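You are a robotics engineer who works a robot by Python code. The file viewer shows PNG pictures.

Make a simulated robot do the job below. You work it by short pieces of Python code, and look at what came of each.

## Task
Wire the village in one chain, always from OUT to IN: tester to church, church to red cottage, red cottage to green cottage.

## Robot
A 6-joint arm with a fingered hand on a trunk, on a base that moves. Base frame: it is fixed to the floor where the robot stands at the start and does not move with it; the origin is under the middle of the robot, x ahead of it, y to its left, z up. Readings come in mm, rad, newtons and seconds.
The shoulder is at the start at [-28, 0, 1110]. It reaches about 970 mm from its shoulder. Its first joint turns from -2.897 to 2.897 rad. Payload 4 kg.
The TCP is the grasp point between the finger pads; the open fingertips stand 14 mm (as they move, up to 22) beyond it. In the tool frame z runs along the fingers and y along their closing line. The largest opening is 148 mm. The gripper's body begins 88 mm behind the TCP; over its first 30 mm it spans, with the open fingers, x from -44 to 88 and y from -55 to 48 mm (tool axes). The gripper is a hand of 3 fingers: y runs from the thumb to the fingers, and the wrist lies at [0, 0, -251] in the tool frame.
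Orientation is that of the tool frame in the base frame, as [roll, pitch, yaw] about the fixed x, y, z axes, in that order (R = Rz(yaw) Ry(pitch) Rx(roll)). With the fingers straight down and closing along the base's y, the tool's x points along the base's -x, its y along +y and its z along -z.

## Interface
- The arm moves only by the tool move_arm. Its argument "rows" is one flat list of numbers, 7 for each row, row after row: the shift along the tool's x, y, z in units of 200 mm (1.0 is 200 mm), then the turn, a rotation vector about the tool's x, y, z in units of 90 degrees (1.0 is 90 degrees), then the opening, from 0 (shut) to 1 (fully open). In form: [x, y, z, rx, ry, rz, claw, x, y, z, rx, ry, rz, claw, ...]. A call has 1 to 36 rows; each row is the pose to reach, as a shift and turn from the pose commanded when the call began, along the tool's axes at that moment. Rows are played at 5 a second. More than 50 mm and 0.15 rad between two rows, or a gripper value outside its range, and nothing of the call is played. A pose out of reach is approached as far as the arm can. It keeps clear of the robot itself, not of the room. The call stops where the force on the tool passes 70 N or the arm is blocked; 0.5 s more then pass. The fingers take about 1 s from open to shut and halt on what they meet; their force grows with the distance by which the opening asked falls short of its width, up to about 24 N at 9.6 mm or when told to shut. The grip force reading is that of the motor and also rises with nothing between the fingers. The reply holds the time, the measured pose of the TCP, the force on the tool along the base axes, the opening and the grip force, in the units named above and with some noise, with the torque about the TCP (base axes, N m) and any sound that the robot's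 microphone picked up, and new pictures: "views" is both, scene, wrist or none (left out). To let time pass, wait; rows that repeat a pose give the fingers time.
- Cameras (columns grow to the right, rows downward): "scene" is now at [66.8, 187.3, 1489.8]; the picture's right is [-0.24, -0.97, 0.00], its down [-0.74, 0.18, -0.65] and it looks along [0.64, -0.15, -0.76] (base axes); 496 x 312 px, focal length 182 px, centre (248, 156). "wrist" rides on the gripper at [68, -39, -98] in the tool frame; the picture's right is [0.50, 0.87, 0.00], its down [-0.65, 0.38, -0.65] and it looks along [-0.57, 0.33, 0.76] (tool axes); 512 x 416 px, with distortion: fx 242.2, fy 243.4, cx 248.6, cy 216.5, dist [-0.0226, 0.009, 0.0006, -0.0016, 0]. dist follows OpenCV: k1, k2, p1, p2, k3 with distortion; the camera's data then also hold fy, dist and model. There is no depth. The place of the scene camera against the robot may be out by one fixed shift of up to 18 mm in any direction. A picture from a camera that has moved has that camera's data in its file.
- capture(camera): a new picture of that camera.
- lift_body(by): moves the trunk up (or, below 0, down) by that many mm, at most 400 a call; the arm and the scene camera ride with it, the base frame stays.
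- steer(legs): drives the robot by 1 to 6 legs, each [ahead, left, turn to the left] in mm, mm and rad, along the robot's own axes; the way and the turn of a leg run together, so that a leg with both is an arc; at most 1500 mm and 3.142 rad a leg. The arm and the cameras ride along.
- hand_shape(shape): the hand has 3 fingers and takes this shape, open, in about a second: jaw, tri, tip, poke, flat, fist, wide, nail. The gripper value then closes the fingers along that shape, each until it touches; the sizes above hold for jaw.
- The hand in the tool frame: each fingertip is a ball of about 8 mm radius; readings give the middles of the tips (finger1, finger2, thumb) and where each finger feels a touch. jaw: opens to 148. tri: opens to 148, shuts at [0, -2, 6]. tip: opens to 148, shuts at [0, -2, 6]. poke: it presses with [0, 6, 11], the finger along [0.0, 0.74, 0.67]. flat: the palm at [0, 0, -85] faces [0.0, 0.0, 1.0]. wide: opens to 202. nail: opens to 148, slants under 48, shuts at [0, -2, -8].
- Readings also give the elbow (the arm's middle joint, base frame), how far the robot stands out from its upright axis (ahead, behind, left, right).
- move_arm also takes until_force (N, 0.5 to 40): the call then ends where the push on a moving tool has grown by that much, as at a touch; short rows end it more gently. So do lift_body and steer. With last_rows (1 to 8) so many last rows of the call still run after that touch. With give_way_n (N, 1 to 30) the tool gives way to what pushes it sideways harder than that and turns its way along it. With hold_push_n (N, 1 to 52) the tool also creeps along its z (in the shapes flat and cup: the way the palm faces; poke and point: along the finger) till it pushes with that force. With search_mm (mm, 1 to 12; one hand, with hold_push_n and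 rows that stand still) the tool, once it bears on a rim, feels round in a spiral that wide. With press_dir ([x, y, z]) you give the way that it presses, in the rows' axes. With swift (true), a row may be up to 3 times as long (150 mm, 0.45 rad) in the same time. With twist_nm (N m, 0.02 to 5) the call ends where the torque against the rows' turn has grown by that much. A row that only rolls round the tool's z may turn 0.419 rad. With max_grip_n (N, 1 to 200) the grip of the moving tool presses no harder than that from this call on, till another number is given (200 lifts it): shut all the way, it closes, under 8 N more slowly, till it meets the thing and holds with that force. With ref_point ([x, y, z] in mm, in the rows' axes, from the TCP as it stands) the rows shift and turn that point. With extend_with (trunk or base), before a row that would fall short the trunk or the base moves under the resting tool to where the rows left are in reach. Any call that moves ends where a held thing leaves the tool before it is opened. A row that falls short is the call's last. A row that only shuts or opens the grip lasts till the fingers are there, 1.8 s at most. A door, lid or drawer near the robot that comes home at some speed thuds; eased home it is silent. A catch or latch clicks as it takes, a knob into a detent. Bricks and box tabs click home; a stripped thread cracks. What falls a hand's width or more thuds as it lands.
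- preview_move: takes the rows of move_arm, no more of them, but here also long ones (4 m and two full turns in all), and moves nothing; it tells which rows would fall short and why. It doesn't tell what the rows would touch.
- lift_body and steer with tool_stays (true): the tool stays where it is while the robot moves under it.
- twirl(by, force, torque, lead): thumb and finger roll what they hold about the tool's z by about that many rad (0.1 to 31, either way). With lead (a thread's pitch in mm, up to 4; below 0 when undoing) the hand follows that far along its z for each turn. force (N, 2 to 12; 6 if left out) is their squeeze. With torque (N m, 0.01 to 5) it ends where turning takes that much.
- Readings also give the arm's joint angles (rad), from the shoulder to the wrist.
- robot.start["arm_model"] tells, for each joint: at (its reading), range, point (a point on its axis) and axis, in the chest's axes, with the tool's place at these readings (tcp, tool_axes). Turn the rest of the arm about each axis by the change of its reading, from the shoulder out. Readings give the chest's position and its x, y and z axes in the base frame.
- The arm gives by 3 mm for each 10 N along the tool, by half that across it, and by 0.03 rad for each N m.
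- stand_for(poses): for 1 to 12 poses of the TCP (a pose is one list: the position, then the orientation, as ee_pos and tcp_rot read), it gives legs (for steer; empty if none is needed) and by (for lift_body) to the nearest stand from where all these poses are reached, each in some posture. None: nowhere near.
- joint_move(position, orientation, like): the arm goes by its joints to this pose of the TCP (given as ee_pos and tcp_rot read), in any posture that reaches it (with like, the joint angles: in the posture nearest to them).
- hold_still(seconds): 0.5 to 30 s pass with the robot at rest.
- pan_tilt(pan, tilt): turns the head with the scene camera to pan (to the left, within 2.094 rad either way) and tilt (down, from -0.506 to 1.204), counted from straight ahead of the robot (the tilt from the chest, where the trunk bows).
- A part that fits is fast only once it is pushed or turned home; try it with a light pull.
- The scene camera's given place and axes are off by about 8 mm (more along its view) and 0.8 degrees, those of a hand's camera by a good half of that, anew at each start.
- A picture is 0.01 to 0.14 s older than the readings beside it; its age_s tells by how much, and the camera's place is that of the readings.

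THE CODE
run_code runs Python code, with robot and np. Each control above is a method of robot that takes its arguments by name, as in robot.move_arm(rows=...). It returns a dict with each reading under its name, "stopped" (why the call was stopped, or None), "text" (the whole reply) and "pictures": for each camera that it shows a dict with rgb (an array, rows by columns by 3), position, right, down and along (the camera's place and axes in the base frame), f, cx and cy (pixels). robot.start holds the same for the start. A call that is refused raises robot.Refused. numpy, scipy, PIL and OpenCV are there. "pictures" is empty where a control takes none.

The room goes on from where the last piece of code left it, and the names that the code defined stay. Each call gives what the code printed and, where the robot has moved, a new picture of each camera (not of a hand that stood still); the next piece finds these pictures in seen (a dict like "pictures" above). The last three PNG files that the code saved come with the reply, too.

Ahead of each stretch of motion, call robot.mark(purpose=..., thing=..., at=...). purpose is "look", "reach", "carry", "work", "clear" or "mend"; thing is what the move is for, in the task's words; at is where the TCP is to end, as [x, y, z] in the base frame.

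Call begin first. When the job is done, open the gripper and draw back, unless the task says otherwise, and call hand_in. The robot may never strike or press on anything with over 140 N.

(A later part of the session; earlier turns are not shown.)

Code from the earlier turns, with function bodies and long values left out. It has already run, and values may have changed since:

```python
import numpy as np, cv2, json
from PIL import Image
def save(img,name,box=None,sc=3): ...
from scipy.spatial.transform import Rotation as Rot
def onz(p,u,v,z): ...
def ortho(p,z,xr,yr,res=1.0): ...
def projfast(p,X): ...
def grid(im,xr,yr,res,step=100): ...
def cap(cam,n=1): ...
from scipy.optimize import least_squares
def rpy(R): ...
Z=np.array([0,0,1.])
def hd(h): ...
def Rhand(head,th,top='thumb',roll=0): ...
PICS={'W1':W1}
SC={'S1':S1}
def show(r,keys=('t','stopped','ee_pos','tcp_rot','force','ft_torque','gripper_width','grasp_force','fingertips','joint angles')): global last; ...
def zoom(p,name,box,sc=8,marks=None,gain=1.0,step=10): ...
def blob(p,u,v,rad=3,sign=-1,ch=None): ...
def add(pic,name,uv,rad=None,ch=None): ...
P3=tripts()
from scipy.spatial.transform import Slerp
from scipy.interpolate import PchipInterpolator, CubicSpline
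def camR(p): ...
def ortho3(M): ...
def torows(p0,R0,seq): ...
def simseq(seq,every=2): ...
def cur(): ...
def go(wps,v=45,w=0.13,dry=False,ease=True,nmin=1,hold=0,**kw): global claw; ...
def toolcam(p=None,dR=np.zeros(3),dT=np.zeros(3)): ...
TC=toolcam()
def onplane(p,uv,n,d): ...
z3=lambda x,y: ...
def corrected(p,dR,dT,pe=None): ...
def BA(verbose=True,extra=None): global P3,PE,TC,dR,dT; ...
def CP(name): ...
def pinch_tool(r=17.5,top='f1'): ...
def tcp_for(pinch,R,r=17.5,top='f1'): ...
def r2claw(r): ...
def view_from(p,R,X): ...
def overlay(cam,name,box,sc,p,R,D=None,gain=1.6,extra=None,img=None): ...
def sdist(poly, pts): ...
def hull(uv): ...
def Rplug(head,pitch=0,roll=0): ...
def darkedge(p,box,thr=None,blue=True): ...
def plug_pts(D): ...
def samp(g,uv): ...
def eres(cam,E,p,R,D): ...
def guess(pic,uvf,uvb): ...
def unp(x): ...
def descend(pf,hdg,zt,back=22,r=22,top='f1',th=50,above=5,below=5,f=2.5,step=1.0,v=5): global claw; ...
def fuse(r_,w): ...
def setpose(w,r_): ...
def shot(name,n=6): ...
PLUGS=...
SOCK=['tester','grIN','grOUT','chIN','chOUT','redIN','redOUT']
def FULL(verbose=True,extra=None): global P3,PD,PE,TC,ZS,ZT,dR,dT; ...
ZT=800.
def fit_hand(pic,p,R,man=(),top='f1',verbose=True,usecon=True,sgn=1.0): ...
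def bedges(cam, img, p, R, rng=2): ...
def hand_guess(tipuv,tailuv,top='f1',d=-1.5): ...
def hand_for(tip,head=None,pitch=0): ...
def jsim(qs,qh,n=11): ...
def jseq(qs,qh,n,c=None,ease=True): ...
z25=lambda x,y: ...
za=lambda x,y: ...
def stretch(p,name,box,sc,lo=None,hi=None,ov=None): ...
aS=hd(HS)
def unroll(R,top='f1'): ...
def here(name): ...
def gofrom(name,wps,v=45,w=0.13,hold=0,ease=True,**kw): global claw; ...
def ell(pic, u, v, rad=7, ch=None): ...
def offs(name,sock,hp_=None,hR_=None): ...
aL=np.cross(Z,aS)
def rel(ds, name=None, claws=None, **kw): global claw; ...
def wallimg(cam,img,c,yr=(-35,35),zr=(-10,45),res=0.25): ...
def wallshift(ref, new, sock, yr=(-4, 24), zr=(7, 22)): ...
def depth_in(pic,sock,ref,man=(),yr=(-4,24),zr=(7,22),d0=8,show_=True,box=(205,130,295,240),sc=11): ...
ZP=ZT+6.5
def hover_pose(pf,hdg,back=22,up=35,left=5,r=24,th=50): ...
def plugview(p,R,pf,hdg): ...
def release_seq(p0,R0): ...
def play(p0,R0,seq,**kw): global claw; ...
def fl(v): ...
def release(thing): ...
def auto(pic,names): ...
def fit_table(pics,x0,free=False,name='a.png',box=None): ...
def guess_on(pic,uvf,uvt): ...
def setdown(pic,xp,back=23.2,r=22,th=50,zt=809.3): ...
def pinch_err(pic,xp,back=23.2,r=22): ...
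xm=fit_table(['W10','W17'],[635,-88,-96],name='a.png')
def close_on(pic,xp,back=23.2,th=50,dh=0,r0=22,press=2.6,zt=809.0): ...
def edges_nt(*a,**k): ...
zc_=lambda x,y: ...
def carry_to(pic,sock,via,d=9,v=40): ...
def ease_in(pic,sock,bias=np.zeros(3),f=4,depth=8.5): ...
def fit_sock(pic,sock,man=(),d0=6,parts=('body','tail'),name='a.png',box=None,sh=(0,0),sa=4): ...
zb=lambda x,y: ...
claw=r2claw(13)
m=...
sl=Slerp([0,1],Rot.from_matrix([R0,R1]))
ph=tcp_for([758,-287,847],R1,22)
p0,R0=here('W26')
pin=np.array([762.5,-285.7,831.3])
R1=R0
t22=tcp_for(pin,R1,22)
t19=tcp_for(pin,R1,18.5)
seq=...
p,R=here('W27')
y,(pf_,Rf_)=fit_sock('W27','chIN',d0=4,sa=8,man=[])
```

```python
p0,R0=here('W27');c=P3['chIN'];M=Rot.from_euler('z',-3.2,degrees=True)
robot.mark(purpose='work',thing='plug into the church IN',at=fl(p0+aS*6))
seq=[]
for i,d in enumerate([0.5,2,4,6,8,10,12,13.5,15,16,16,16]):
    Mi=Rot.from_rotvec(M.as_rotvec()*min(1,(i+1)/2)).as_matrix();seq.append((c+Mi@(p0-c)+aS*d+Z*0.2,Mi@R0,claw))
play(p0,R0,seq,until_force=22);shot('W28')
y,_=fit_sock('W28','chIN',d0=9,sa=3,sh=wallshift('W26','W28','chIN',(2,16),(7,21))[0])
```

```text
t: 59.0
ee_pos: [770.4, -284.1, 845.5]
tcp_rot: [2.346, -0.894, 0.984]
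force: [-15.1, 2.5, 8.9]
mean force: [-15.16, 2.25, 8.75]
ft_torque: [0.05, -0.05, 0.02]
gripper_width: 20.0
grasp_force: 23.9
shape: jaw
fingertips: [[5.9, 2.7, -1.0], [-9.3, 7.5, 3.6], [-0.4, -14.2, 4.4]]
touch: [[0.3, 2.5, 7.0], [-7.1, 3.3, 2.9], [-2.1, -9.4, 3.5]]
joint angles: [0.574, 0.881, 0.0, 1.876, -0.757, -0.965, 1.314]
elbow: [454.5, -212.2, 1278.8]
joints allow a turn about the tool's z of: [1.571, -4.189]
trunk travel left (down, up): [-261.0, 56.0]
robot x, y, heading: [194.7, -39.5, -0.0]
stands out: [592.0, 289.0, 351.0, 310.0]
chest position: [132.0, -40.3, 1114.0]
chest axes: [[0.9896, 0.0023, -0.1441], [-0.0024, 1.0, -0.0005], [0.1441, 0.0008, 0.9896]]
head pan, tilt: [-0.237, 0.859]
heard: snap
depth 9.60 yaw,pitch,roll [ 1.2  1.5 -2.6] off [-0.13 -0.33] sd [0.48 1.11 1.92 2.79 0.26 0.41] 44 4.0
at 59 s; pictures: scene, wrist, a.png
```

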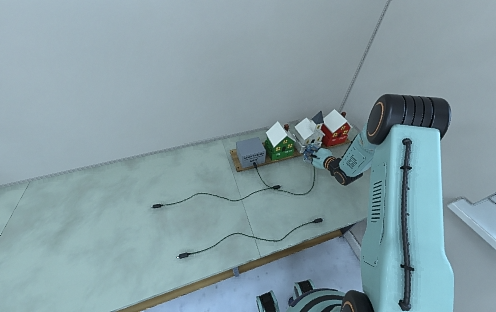

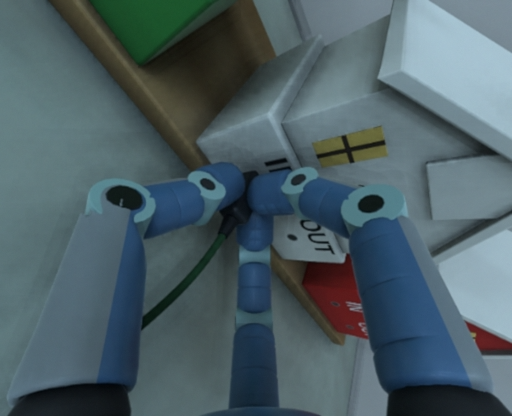

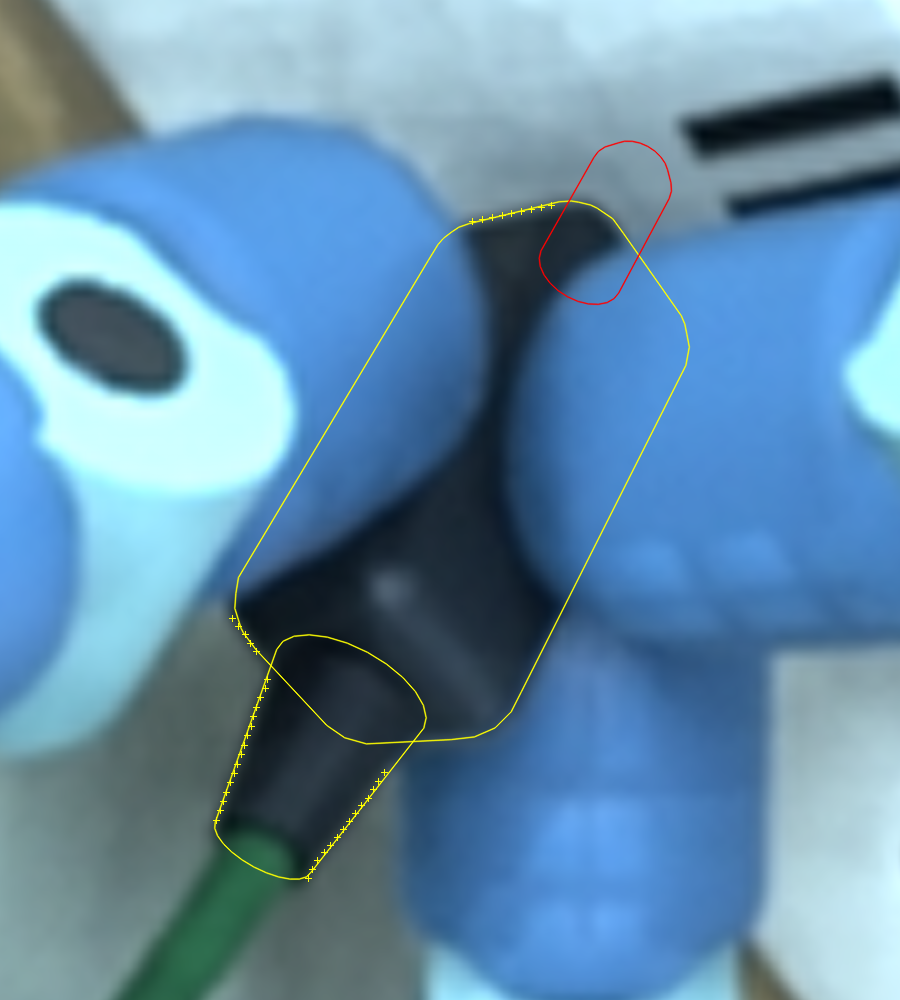

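```python
def pulltest(back,side=np.zeros(3)):
    return rel([-aS*back*t+side*min(1,t*1.5) for t in (.35,.65,.87,1,1,1)])
pulltest(10.0,Z*2.5+aL*0.8);shot('W29')
y,_=fit_sock('W29','chIN',d0=9,sa=3,sh=wallshift('W26','W29','chIN',(2,16),(7,21))[0])
```

```text
t: 60.3
ee_pos: [768.7, -282.6, 846.4]
tcp_rot: [2.337, -0.895, 0.991]
force: [5.1, -0.7, 3.1]
mean force: [4.23, 0.12, 2.93]
ft_torque: [-0.02, -0.11, -0.02]
gripper_width: 19.1
grasp_force: 23.6
shape: jaw
fingertips: [[5.1, 4.1, 0.5], [-8.8, 7.5, 3.4], [0.0, -12.7, 4.5]]
touch: [[0.4, 4.1, 8.2], [-6.8, 4.5, 3.1], [-1.4, -8.2, 3.7]]
joint angles: [0.578, 0.878, 0.0, 1.89, -0.752, -0.979, 1.302]
elbow: [452.6, -210.5, 1278.9]
joints allow a turn about the tool's z of: [1.571, -4.189]
trunk travel left (down, up): [-261.0, 56.0]
robot x, y, heading: [194.7, -39.5, -0.0]
stands out: [591.0, 287.0, 350.0, 309.0]
chest position: [134.2, -40.4, 1114.1]
chest axes: [[0.9893, 0.0024, -0.1462], [-0.0024, 1.0, -0.0001], [0.1462, 0.0004, 0.9893]]
head pan, tilt: [-0.237, 0.859]
depth 9.43 yaw,pitch,roll [ 1.2  1.3 -1.8] off [ 0.02 -0.2 ] sd [0.48 1.03 1.66 2.72 0.26 0.36] 40 1.6
at 60 s; pictures: scene, wrist, a.png
```

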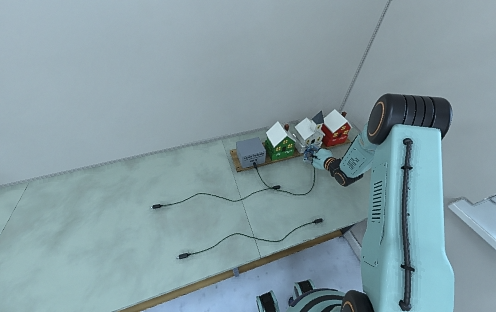

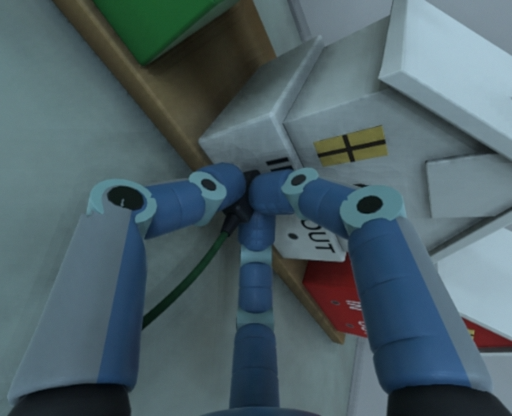

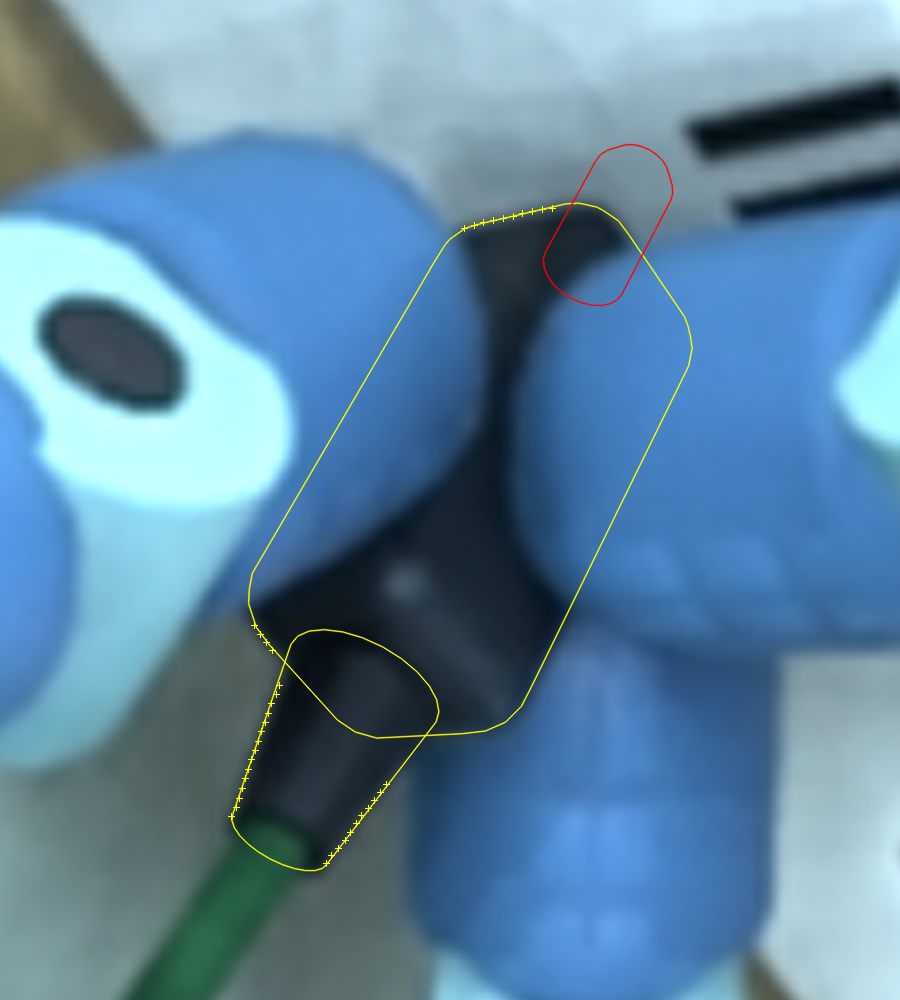

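```python
release('plug in the church IN');shot('W30');SC['S30']=cap('scene',8)
save(PICS['W30']['rgb'],'a.png',None,2);zoom(SC['S30'],'b.png',(140,110,360,270),6);
```

```text
t: 62.4
ee_pos: [748.7, -284.6, 868.8]
tcp_rot: [2.351, -0.893, 0.982]
force: [0.0, 0.4, -0.8]
ft_torque: [0.01, -0.01, -0.05]
gripper_width: 32.7
grasp_force: 0.1
shape: jaw
fingertips: [[19.8, 12.1, 5.1], [-20.9, 11.8, 6.6], [-0.2, -23.9, 5.1]]
joint angles: [0.607, 0.806, 0.0, 1.969, -0.785, -0.986, 1.309]
elbow: [439.0, -210.9, 1303.0]
joints allow a turn about the tool's z of: [1.571, -4.189]
trunk travel left (down, up): [-261.0, 56.0]
robot x, y, heading: [194.7, -39.5, -0.0]
stands out: [581.0, 287.0, 350.0, 311.0]
chest position: [134.0, -40.5, 1114.0]
chest axes: [[0.9893, 0.0023, -0.1461], [-0.0024, 1.0, 0.0], [0.1461, 0.0003, 0.9893]]
head pan, tilt: [-0.237, 0.859]
at 62 s; pictures: scene, wrist, a.png, b.png
```

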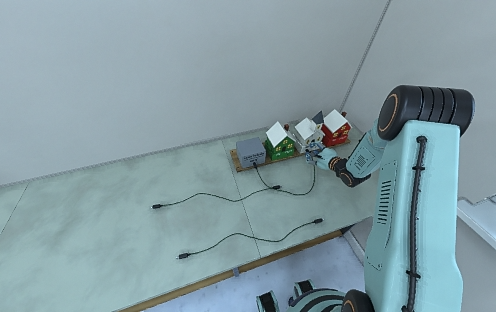

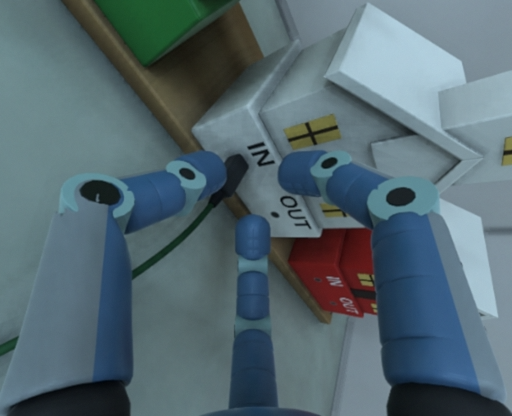

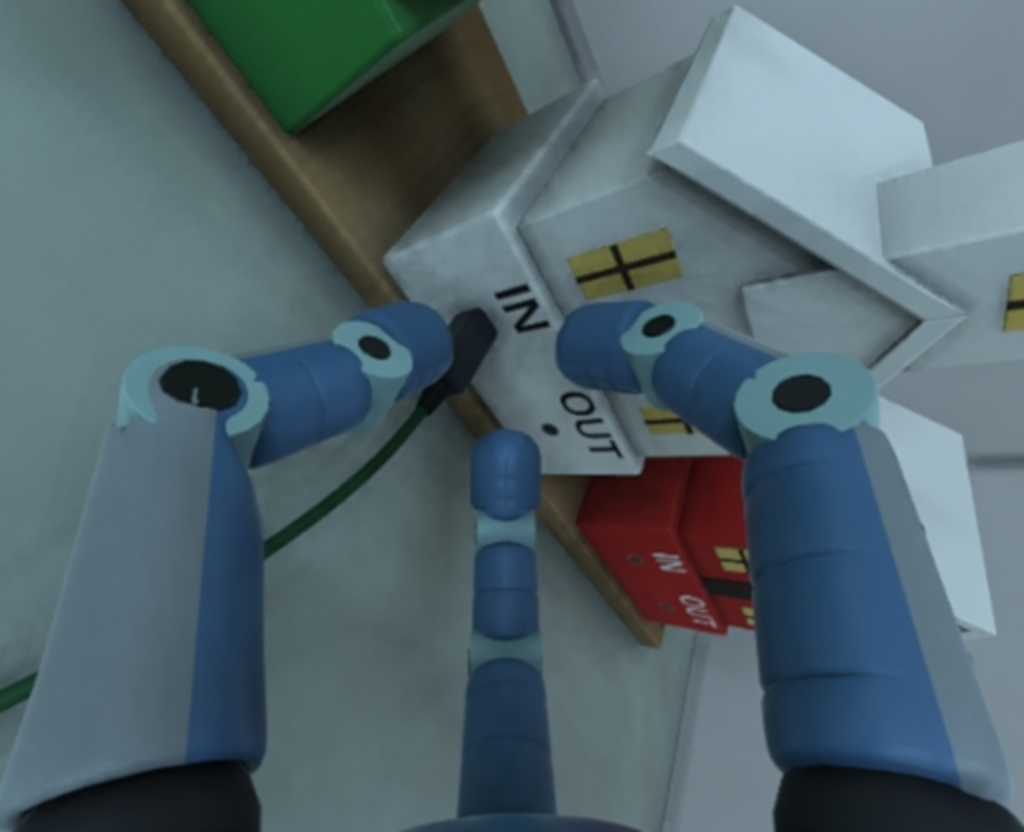

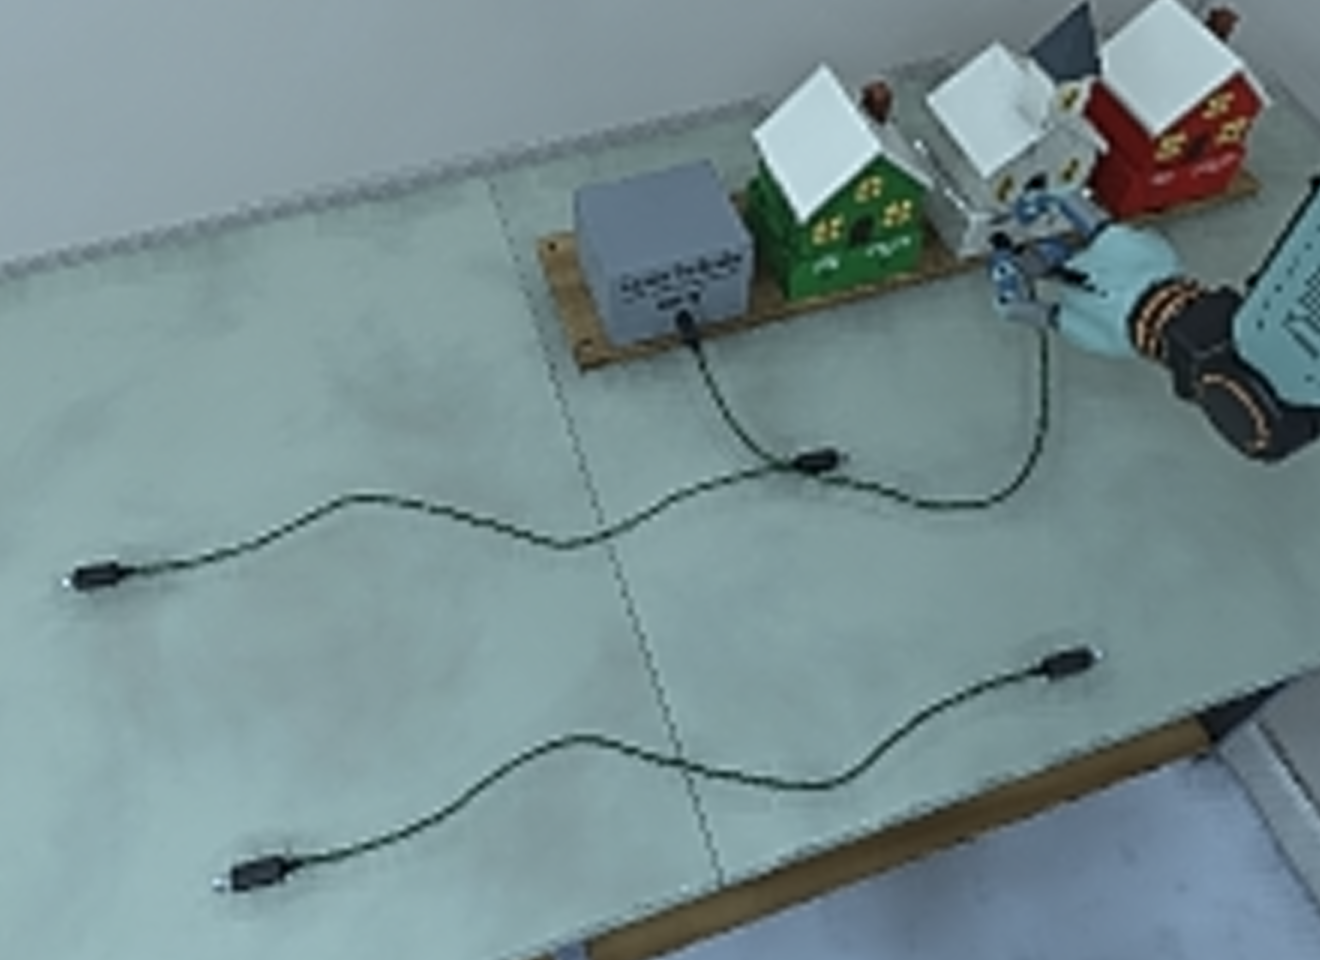

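```python
add('W30','redIN',ell('W30',635/2-.25,560/2-.25,3.5,0));add('W30','redOUT',ell('W30',665/2-.25,607/2-.25,3,0));auto('W30',[('chOUT',6,None)]);auto('W26',[('chOUT',6,None)])
add('W26','redIN',ell('W26',*blob(PICS['W26'],321,300,3.5,ch=0),3.5,0));add('W26','redOUT',ell('W26',*blob(PICS['W26'],337,324,3,ch=0),3,0))
add('W20','redIN',ell('W20',*blob(PICS['W20'],469,191,2.5,ch=0),2.5,0)) if False else None
def line_extra(X,a,b):
    S=np.array([X[n] for n in SOCK if n in X]);c=np.polyfit(S[:,1],S[:,0],1);return np.r_[(S[:,0]-np.polyval(c,S[:,1]))/.5,[(np.linalg.norm(X['redOUT']-X['redIN'])-np.linalg.norm(X['chOUT']-X['chIN']))/.5]]
FULL(verbose=False,extra=line_extra)
S=np.array([P3[n] for n in SOCK]);print(-np.degrees(np.arctan(np.polyfit(S[:,1],S[:,0],1)[0])))
# scene camera from known points
zb=lambda x,y:(140+x/6,110+y/6)
S30=SC['S30'];known=[(P3['screw'],zb(585,347)),(P3['grWL'],zb(827,231)),(P3['grWR'],zb(898,213)),(P3['grWT'],zb(868,187)),(P3['chWT'],zb(1070,97)),(P3['redWL'],zb(1170,147)),(P3['teTL'],zb(597,268)),(P3['teTR'],zb(752,242)),
 (np.r_[np.array(PLUGS['nearR']['x'][:2])-hd(-90.7)[:2]*15,ZP],zb(1068,661)),(np.r_[np.array(xm[:2])-hd(-95)[:2]*15,ZP],zb(818,461))]
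def scor(p,x):
    q=dict(p);M=Rot.from_rotvec(x[3:]).as_matrix()@camR(p);q.update(position=np.array(p['position'])+x[:3],right=M[:,0],down=M[:,1],along=M[:,2]);return q
K=[(np.array(a),np.array(b)) for a,b in known]+[(np.r_[np.array(PLUGS['farL']['x'][:2])-hd(83.2)[:2]*15,ZP],np.array(blob(SC['S2'],175.5,178.5,4))+np.array([-0.3,0]))]
o=least_squares(lambda x:np.r_[np.concatenate([(projfast(scor(S30 if i<len(known) else SC['S2'],x),a)[0]-b)/.4 for i,(a,b) in enumerate(K)]),x[:3]/12,x[3:]/.015],np.zeros(6));SX=o.x;print(SX,o.fun[:22].round(1))
def smap(p,name='a.png',xr=(380,860),yr=(-700,520),z=None): Image.fromarray(grid(ortho(scor(p,SX),ZT+3 if z is None else z,xr,yr,0.9),xr,yr,0.9)).save(name)
smap(S30)
def sguess(p,uvf,uvt):
    c=scor(p,SX);f=onz(c,*uvf,ZP);b=onz(c,*uvt,ZP);a=(f-b)/np.linalg.norm(f-b);m=(f+b)/2+a*15;return [m[0],m[1],np.degrees(np.arctan2(a[1],a[0]))]
gm=sguess(S30,zb(64,581),zb(135,571));gn=sguess(S30,zb(215,884),zb(303,863));print(gm,gn)
```

```text
W30 chOUT [0.5 0.2]
W26 chOUT [-0.5  0.2]
dR [-0.0068, 0.0022, -0.0022] [0.0014, 0.0011, 0.0013] dT [-5.91  0.85  2.6 ] [0.46 0.33 0.69] cost 21.3 ZT 799.3 {'L': 29.98, 'W': 12.95, 'H': 12.87, 'rc': 3.41, 'Lb': 8.85, 'rb': 2.47, 'Ls': 9.72, 'rs0': 4.13, 'rs1': 2.57}
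farL [801.3 379.1  83.2]
farR [ 736.6 -158.   -96.6]
nearR [ 453.9 -190.4  -90.7]
chIN [ 788.8 -282.3  837.4] [0.6 0.5 0.7]
chOUT [ 792.3 -336.1  837.5] [0.7 0.6 0.7]
grIN [ 779.2 -127.5  837.4] [0.6 0.4 0.7]
grOUT [ 782.6 -181.5  837.4] [0.6 0.5 0.7]
redIN [ 798.5 -436.9  837.5] [0.7 0.8 0.7]
redOUT [ 801.8 -490.8  837.5] [0.8 1.  0.7]
tester [771.6  -4.8 837.5] [0.6 0.4 0.7]
3.5563041156903887
[-18.045   0.421   4.731   0.004  -0.022  -0.01 ] [-0.5 -0.5 -0.1 -1.  -0.2 -0.5  0.3 -0.3 -0.8  0.1  0.8 -0.7  3.5  3.4 -0.2 -0.1 -0.6  0.4 -0.8 -0.3 -1.3 -0.7]
[np.float64(672.165135918801), np.float64(447.1940525421642), np.float64(84.72280613275046)] [np.float64(456.0557212401207), np.float64(343.6238764650441), np.float64(88.55133468480581)]
at 62 s; pictures: a.png
```

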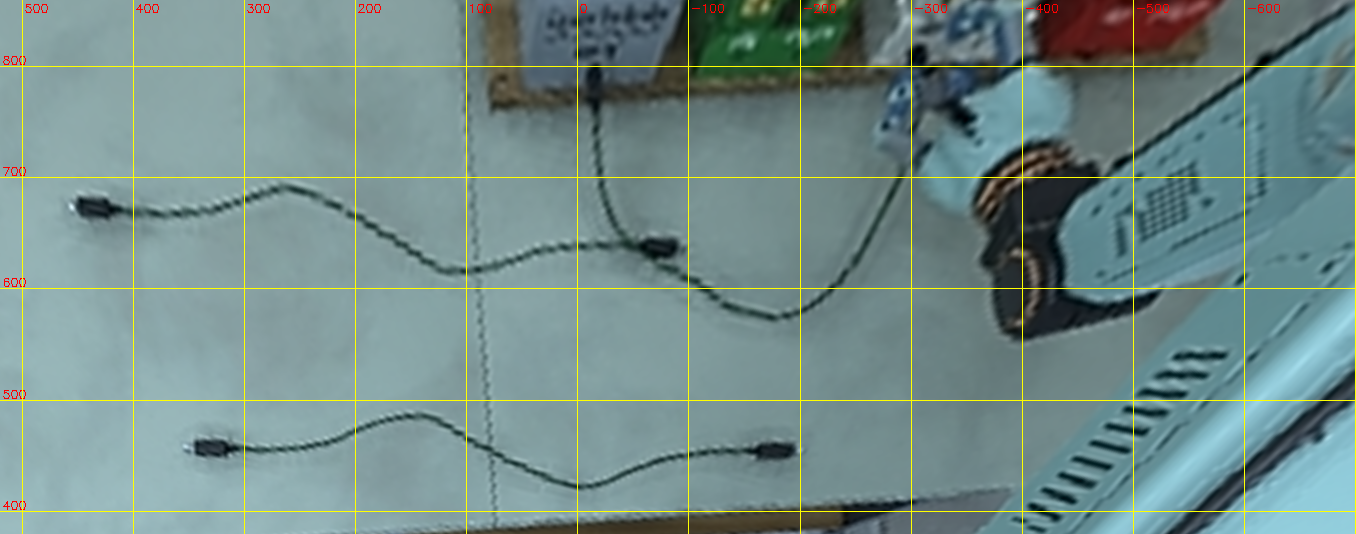

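```python
TH=58
for b,u,l in ((22,32,0),(20,40,8),(20,36,6)):
    p_,R_=hover_pose(gm,gm[2],b,u,l,th=TH);print(b,u,l,p_.round(),plugview(p_,R_,gm,gm[2]))
ph,Rh=hover_pose(gm,gm[2],20,38,7,th=TH)
wps=[(np.array([700,-190,905.]),Rhand(16,58,'f1'),r2claw(24)),(np.array([675,120,915.]),Rhand(58,56,'f1'),r2claw(24)),(np.array([664,350,885.]),Rhand(82,TH,'f1'),r2claw(24)),(ph,Rh,r2claw(24))]
sq=go(wps,v=48,dry=True)
```

```text
22 32 0 [668. 404. 855.] [[235.0, 149.0], [229.0, 157.0], [218.0, 171.0], [206.0, 187.0], [198.0, 198.0]]
20 40 8 [660. 406. 863.] [[232.0, 161.0], [226.0, 169.0], [216.0, 183.0], [205.0, 198.0], [197.0, 208.0]]
20 36 6 [662. 406. 859.] [[234.0, 158.0], [228.0, 166.0], [218.0, 180.0], [207.0, 196.0], [198.0, 206.0]]
0 [ 741. -273.  875.] [ 0.61  0.77  0.    2.   -0.82 -0.98  1.31] 0.0 wrist [ 518. -294.  989.]
2 [ 701. -195.  904.] [ 0.56  0.6   0.    2.18 -0.97 -0.93  1.32] 0.0 wrist [ 495. -252. 1036.]
4 [ 689. -106.  910.] [ 0.45  0.56  0.    2.24 -1.07 -0.94  1.3 ] 0.0 wrist [ 502. -205. 1045.]
6 [682. -10. 913.] [ 0.29  0.53  0.    2.25 -1.14 -0.92  1.3 ] 0.0 wrist [ 523. -147. 1051.]
8 [677.  87. 915.] [ 0.1   0.53  0.    2.2  -1.22 -0.88  1.35] 0.0 wrist [ 553.  -81. 1054.]
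10 [672. 181. 912.] [-0.08  0.57  0.    2.11 -1.27 -0.85  1.41] 0.0 wrist [ 581.   -7. 1051.]
12 [667. 276. 900.] [-0.24  0.66  0.    1.95 -1.33 -0.82  1.48] 0.0 wrist [ 610.   73. 1035.]
14 [663. 367. 880.] [-0.38  0.79  0.    1.75 -1.41 -0.8   1.59] 0.0 wrist [ 637.  156. 1013.]
16 [661. 406. 861.] [-0.44  0.87  0.    1.65 -1.42 -0.78  1.62] 0.0 wrist [642. 194. 994.]
17 every row is in reach
fingertips at the last pose, as now bent (base frame): [[663.0, 423.0, 875.0], [681.0, 403.0, 845.0], [640.0, 406.0, 845.0]]
at 62 s; pictures: scene, wrist
```

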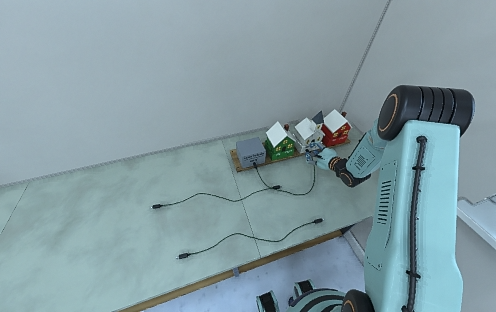

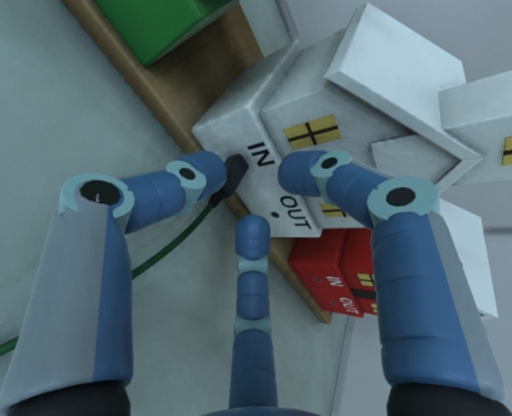

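```python
ph,Rh=hover_pose(gm,gm[2],22,32,10,th=TH);print(plugview(ph,Rh,gm,gm[2]))
wps=[(np.array([728,-268,893.]),Rhand(6,62,'f1'),r2claw(24)),(np.array([698,-170,910.]),Rhand(18,58,'f1'),r2claw(24)),(np.array([675,120,915.]),Rhand(58,56,'f1'),r2claw(24)),(np.array([662,345,885.]),Rhand(82,TH,'f1'),r2claw(24)),(ph,Rh,r2claw(24))]
robot.mark(purpose='reach',thing='left plug of the middle cable',at=[670,424,821])
go(wps,v=48);shot('W31');xp=fit_table(['W31'],gm);save(PICS['W31']['rgb'],'b.png',None,2)
```

```text
[[242.0, 160.0], [236.0, 168.0], [226.0, 182.0], [215.0, 197.0], [207.0, 208.0]]
t: 66.5
ee_pos: [658.1, 404.9, 850.6]
tcp_rot: [2.47, -0.822, 2.308]
force: [-0.2, 0.3, 0.6]
ft_torque: [0.0, 0.01, -0.03]
gripper_width: 33.5
grasp_force: 0.0
shape: jaw
fingertips: [[20.4, 11.6, 5.8], [-21.4, 11.3, 5.8], [-0.2, -23.9, 5.1]]
joint angles: [-0.443, 0.881, 0.0, 1.655, -1.403, -0.782, 1.592]
elbow: [474.0, 97.5, 1276.0]
joints allow a turn about the tool's z of: [1.396, -4.538]
trunk travel left (down, up): [-261.0, 56.0]
robot x, y, heading: [194.7, -39.5, -0.0]
stands out: [523.0, 287.0, 471.0, 260.0]
chest position: [133.9, -40.5, 1114.1]
chest axes: [[0.9893, 0.0023, -0.146], [-0.0024, 1.0, 0.0], [0.146, 0.0003, 0.9893]]
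head pan, tilt: [-0.237, 0.859]
plug [676.4 452.1  85.7   0.   -0.    0. ] cost 1.3 [91]
at 67 s; pictures: scene, wrist, a.png, b.png
```

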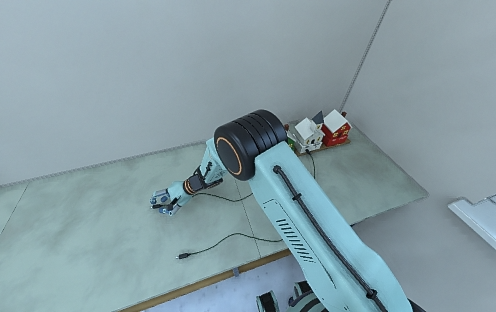

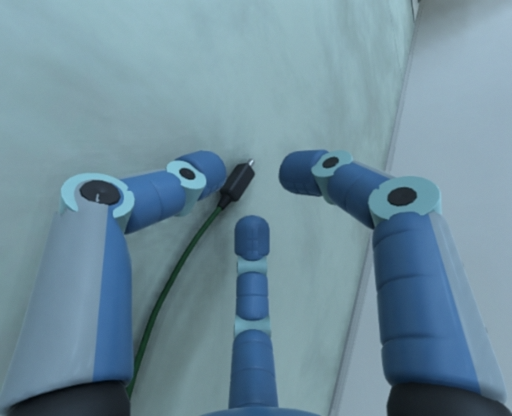

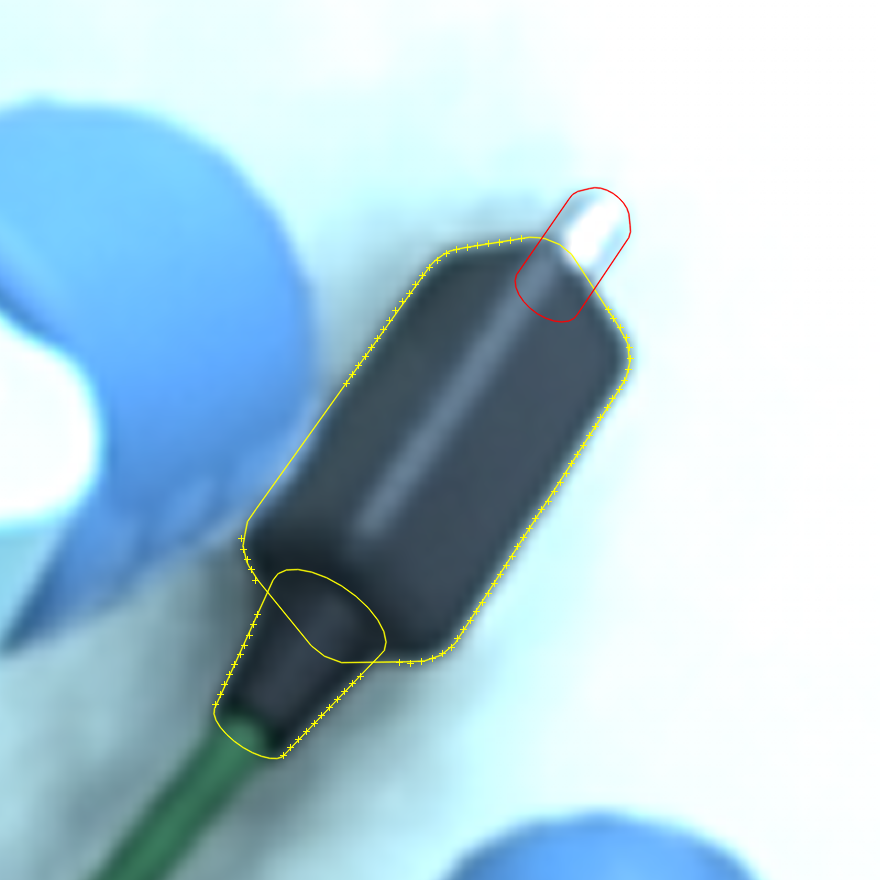

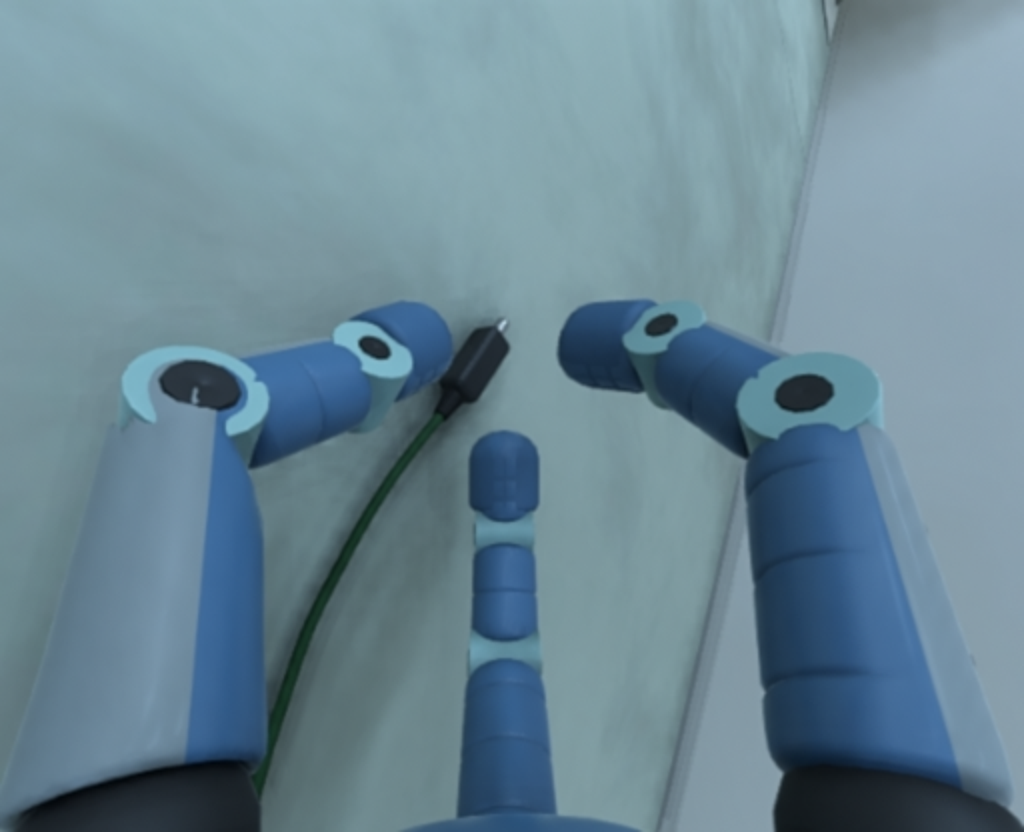

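```python
setdown('W31',xp,back=22.5,r=21.5,th=TH,zt=808.2);shot('W32');xp2=fit_table(['W32'],xp[:3]);d=pinch_err('W32',xp2,22.5,21.5)
p,R=here('W32');print('tips',(p+np.array(last['fingertips'])@R.T).round(1).tolist(),[None if t is None else (p+R@np.array(t)).round(1).tolist() for t in last.get('touch',[])])
```

```text
t: 68.0
ee_pos: [675.2, 430.5, 821.3]
tcp_rot: [2.464, -0.829, 2.325]
force: [0.1, 0.2, -0.3]
ft_torque: [0.03, 0.01, 0.0]
gripper_width: 25.8
grasp_force: 0.0
shape: jaw
fingertips: [[19.0, 11.2, 6.8], [-17.9, 10.9, 5.6], [0.2, -20.7, 5.9]]
joint angles: [-0.464, 0.997, 0.0, 1.501, -1.428, -0.777, 1.641]
elbow: [486.7, 111.8, 1233.6]
joints allow a turn about the tool's z of: [1.396, -4.538]
trunk travel left (down, up): [-261.0, 56.0]
robot x, y, heading: [194.6, -39.5, -0.0]
stands out: [539.0, 287.0, 495.0, 260.0]
chest position: [133.9, -40.5, 1114.0]
chest axes: [[0.9893, 0.0023, -0.146], [-0.0024, 1.0, 0.0], [0.146, 0.0003, 0.9893]]
head pan, tilt: [-0.237, 0.859]
plug [676.2 452.4  85.8   0.   -0.    0. ] cost 7.5 [102]
pinch [674.4 429.6 809.1] err ahead 0.4 left -0.2 up -0.1
tips [[676.0, 447.5, 836.6], [692.7, 428.3, 809.9], [656.4, 431.2, 809.7]] []
at 68 s; pictures: scene, wrist, a.png
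```

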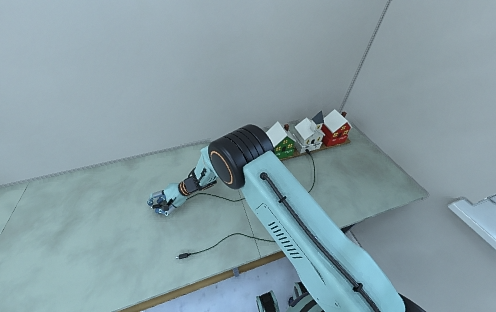

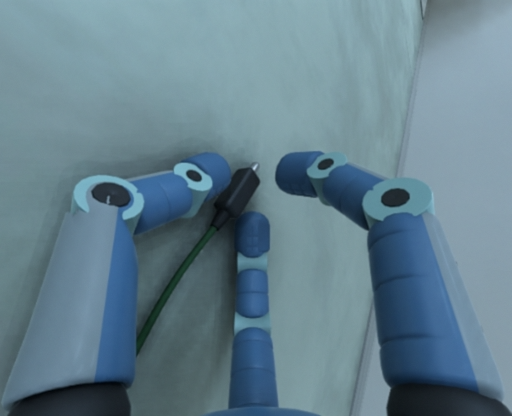

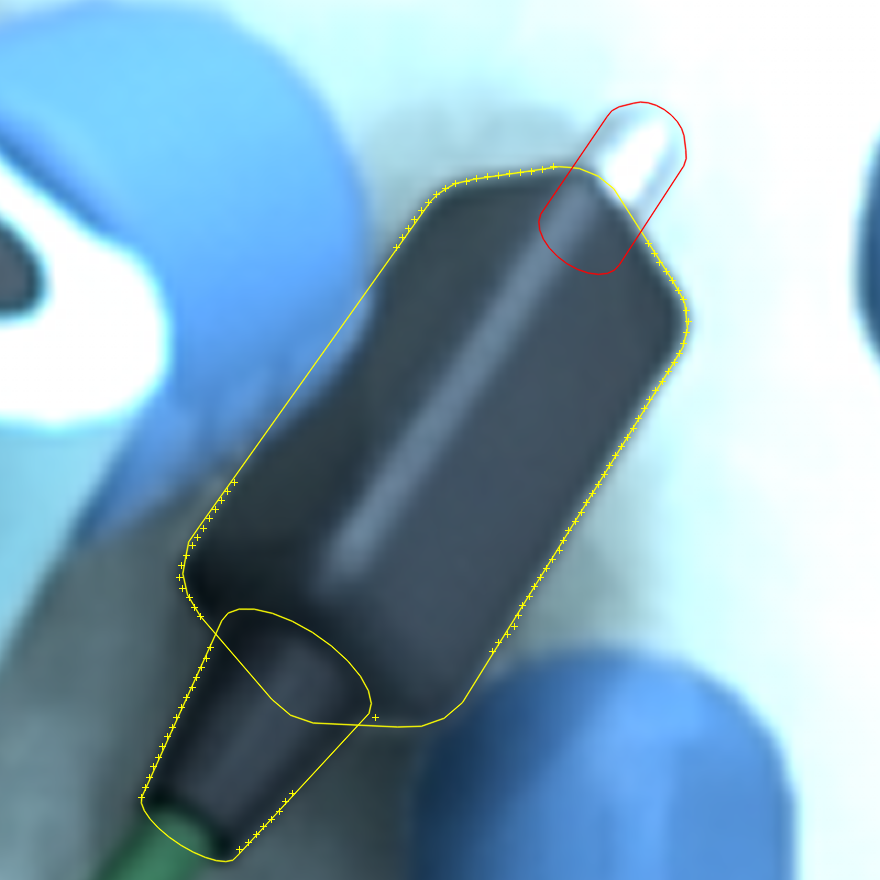

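```python
def close2(d,down=4.2,r0=21.5,grip=20):
    h=np.r_[d[:2],0]
    return rel([h*.6-Z*down*.5,h-Z*down*.8,h-Z*down,h-Z*down,h-Z*down,h-Z*down,h-Z*down,h-Z*down],claws=[r2claw(x) for x in (r0-.5,19.8,18.3,16.8,14.5,12,12,12)],max_grip_n=grip)
close2(d);shot('W33');p,R=here('W33')
print('tips',(p+np.array(last['fingertips'])@R.T).round(1).tolist(),[None if t is None else (p+R@np.array(t)).round(1).tolist() for t in last.get('touch',[])])
hp,hR=R.T@(np.array([xp2[0],xp2[1],ZP])-p),R.T@Rplug(xp2[2])
hp,hR,E=fit_hand('W33',hp,hR);overlay(TC,'a.png',(205,145,295,240),11,hp,hR,img=PICS['W33'],extra=[uv for _,uv in E],gain=2);print(p+R@hp,R@hR[:,0])
```

```text
t: 70.5
ee_pos: [673.4, 430.5, 817.1]
tcp_rot: [2.464, -0.829, 2.325]
force: [0.0, -0.1, 0.5]
mean force: [-0.09, -0.14, 0.9]
ft_torque: [0.04, 0.0, -0.04]
gripper_width: 15.8
grasp_force: 13.9
shape: jaw
fingertips: [[3.8, 2.0, -0.3], [-10.5, 8.0, 3.9], [0.2, -12.9, 5.1]]
touch: [[-1.9, 4.1, 8.1], [-8.2, 3.3, 4.0], [-3.0, -8.8, 4.8]]
joint angles: [-0.463, 1.009, 0.0, 1.494, -1.426, -0.778, 1.635]
elbow: [486.5, 111.2, 1231.0]
joints allow a turn about the tool's z of: [1.396, -4.538]
trunk travel left (down, up): [-261.0, 56.0]
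robot x, y, heading: [194.7, -39.5, -0.0]
stands out: [536.0, 287.0, 485.0, 260.0]
chest position: [133.8, -40.5, 1114.0]
chest axes: [[0.9893, 0.0023, -0.146], [-0.0024, 1.0, 0.0], [0.146, 0.0003, 0.9893]]
head pan, tilt: [-0.237, 0.859]
tips [[674.1, 431.4, 820.2], [686.3, 429.1, 810.0], [662.9, 431.3, 808.4]] [[679.1, 436.2, 812.5], [681.1, 429.4, 809.7], [668.0, 430.3, 808.0]]
front [ 2.2  2.2 25.7] tip [ 6.4  4.2 33.2] lean 58.0 skew -2.6 roll -3.9 pinch in plug [-22.6   1.1   4. ] sd [0.4 0.3 0.8] [1.  1.1 1.7] cost 6.2 49
[676.706 452.74  805.377] [0.031 1.    0.004]
at 70 s; pictures: scene, wrist, a.png
```

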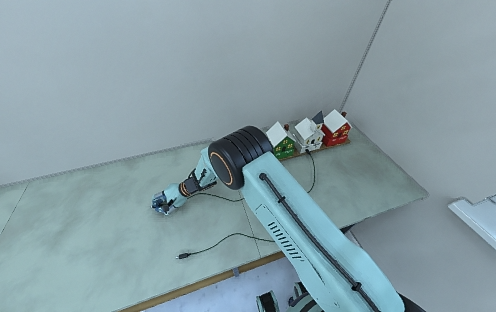

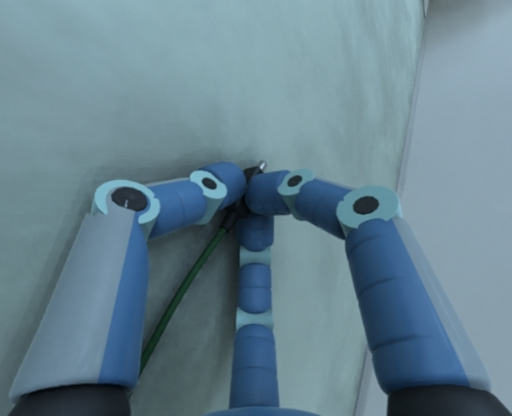

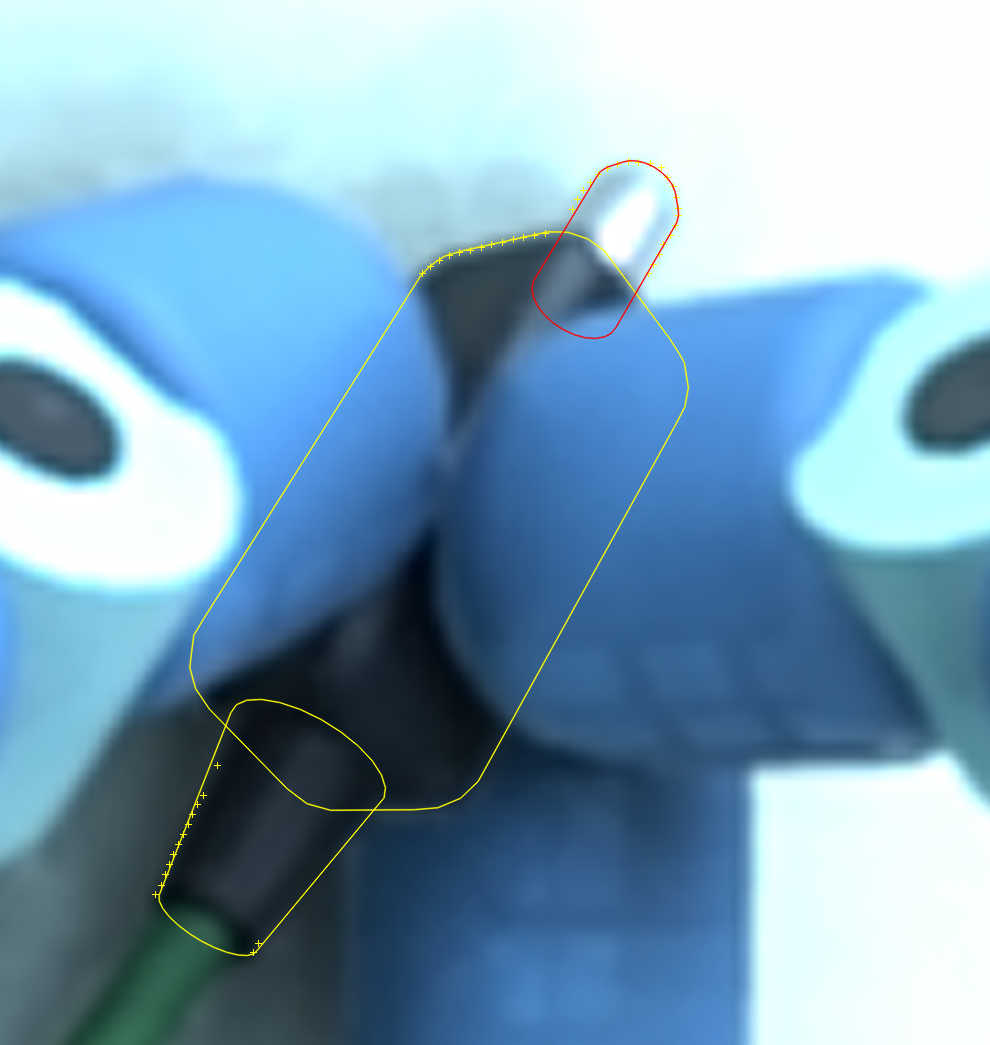

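```python
def path(p0,R0,c0,wps,v=45,w=0.13,ease=True,nmin=1,ri=1.6,ro=2.2):
    P=np.array([p0]+[np.array(x[0],float) for x in wps]);Rs=Rot.from_matrix([R0]+[x[1] for x in wps]);Cs=np.array([c0]+[x[2] for x in wps],float)
    d=np.maximum(np.maximum(np.linalg.norm(np.diff(P,axis=0),axis=1)/v,(Rs[1:]*Rs[:-1].inv()).magnitude()/w),0.05)
    u=np.r_[0,np.cumsum(d)]
    fp=PchipInterpolator(u,P) if len(P)>2 else (lambda t:np.stack([np.interp(t,u,P[:,i]) for i in range(3)],1))
    sl=Slerp(u,Rs);n=max(nmin,int(np.ceil(u[-1])))
    while True:
        k=np.arange(n)+.5
        sp=np.minimum(1,np.minimum(k/ri,(n-k)/ro)) if ease else np.ones(n)
        t=np.clip(np.cumsum(sp)/sp.sum()*u[-1],0,u[-1]);pp=fp(t);RR=sl(t)
        dp=np.linalg.norm(np.diff(np.vstack([p0,pp]),axis=0),axis=1).max()
        al=Rot.concatenate([Rot.from_matrix([R0]),RR]);dr=(al[1:]*al[:-1].inv()).magnitude().max()
        if dp<=v*1.03 and dr<=w*1.03: break
        n+=1
    return [(pp[i],RR[i].as_matrix(),float(np.interp(t[i],u,Cs))) for i in range(n)]
p0,R0=here('W33')
up=[(p0+Z*45,R0,claw),(np.array([668,385,1010.]),Rhand(86,62,'f1'),claw),(np.array([658,275,1200.]),Rhand(84,68,'f1'),claw),(np.array([650,190,1335.]),Rhand(80,72,'f1'),claw),(np.array([650,140,1385.]),Rhand(76,72,'f1'),claw)]
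s1=path(p0,R0,claw,up,v=42,ri=4,ro=4)
s2=path(*s1[-1],[(np.array([690,-170,1390.]),Rhand(42,72,'f1'),claw),(np.array([722,-470,1385.]),Rhand(8,72,'f1'),claw)],v=45,ri=6,ro=6)
simseq(s1+s2,3);print(len(s1),len(s2),robot.preview_move(rows=torows(p0,R0,s1+s2[1::2]))['text'])
print([round(float(np.linalg.norm(p+R@(hp-hR[:,0]*40)-np.array([638,-48,806])))) for p,R,c in s1])
```

```text
0 [674. 429. 822.] [-0.46  1.    0.    1.5  -1.43 -0.78  1.64] 0.0 wrist [658. 217. 954.]
3 [674. 426. 897.] [-0.46  0.84  0.    1.58 -1.5  -0.78  1.75] 0.0 wrist [ 657.  211. 1026.]
6 [ 668.  384. 1013.] [-0.4   0.58  0.    1.71 -1.62 -0.87  1.88] 0.0 wrist [ 652.  163. 1130.]
9 [ 662.  326. 1119.] [-0.29  0.36  0.    1.78 -1.72 -0.99  2.03] 0.0 wrist [ 642.   99. 1224.]
12 [ 656.  261. 1223.] [-0.16  0.17  0.    1.78 -1.8  -1.15  2.19] 0.0 wrist [ 629.   29. 1315.]
15 [ 650.  196. 1327.] [-0.    0.04  0.    1.69 -1.83 -1.32  2.38] 0.0 wrist [ 610.  -38. 1405.]
18 [ 650.  144. 1382.] [ 0.13 -0.02  0.    1.6  -1.85 -1.42  2.5 ] 0.0 wrist [ 593.  -88. 1459.]
21 [ 652.  126. 1385.] [ 0.17 -0.03  0.    1.6  -1.84 -1.43  2.5 ] 0.0 wrist [ 588. -104. 1463.]
24 [ 662.   49. 1388.] [ 0.36 -0.04  0.    1.62 -1.82 -1.47  2.5 ] 0.0 wrist [ 566. -169. 1465.]
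27 [ 679.  -77. 1390.] [ 0.63  0.    0.    1.58 -1.79 -1.5   2.5 ] 0.0 wrist [ 532. -266. 1467.]
30 [ 694. -208. 1390.] [ 0.83  0.11  0.    1.47 -1.77 -1.47  2.54] 0.0 wrist [ 505. -354. 1467.]
33 [ 709. -339. 1388.] [ 0.97  0.25  0.    1.29 -1.76 -1.36  2.63] 0.0 wrist [ 489. -432. 1466.]
36 [ 719. -437. 1386.] [ 1.03  0.39  0.    1.1  -1.78 -1.25  2.73] 0.0 wrist [ 485. -486. 1464.]
39 [ 722. -470. 1385.] [ 1.05  0.44  0.    1.02 -1.79 -1.21  2.78] 0.0 wrist [ 486. -503. 1463.]
20 20 every row is in reach
fingertips at the last pose, as now bent (base frame): [[720.0, -467.0, 1392.0], [723.0, -480.0, 1381.0], [720.0, -456.0, 1380.0]]
[462, 463, 464, 465, 463, 460, 460, 462, 465, 469, 476, 486, 500, 518, 537, 556, 572, 582, 589, 591]
at 70 s; pictures: scene, wrist
```

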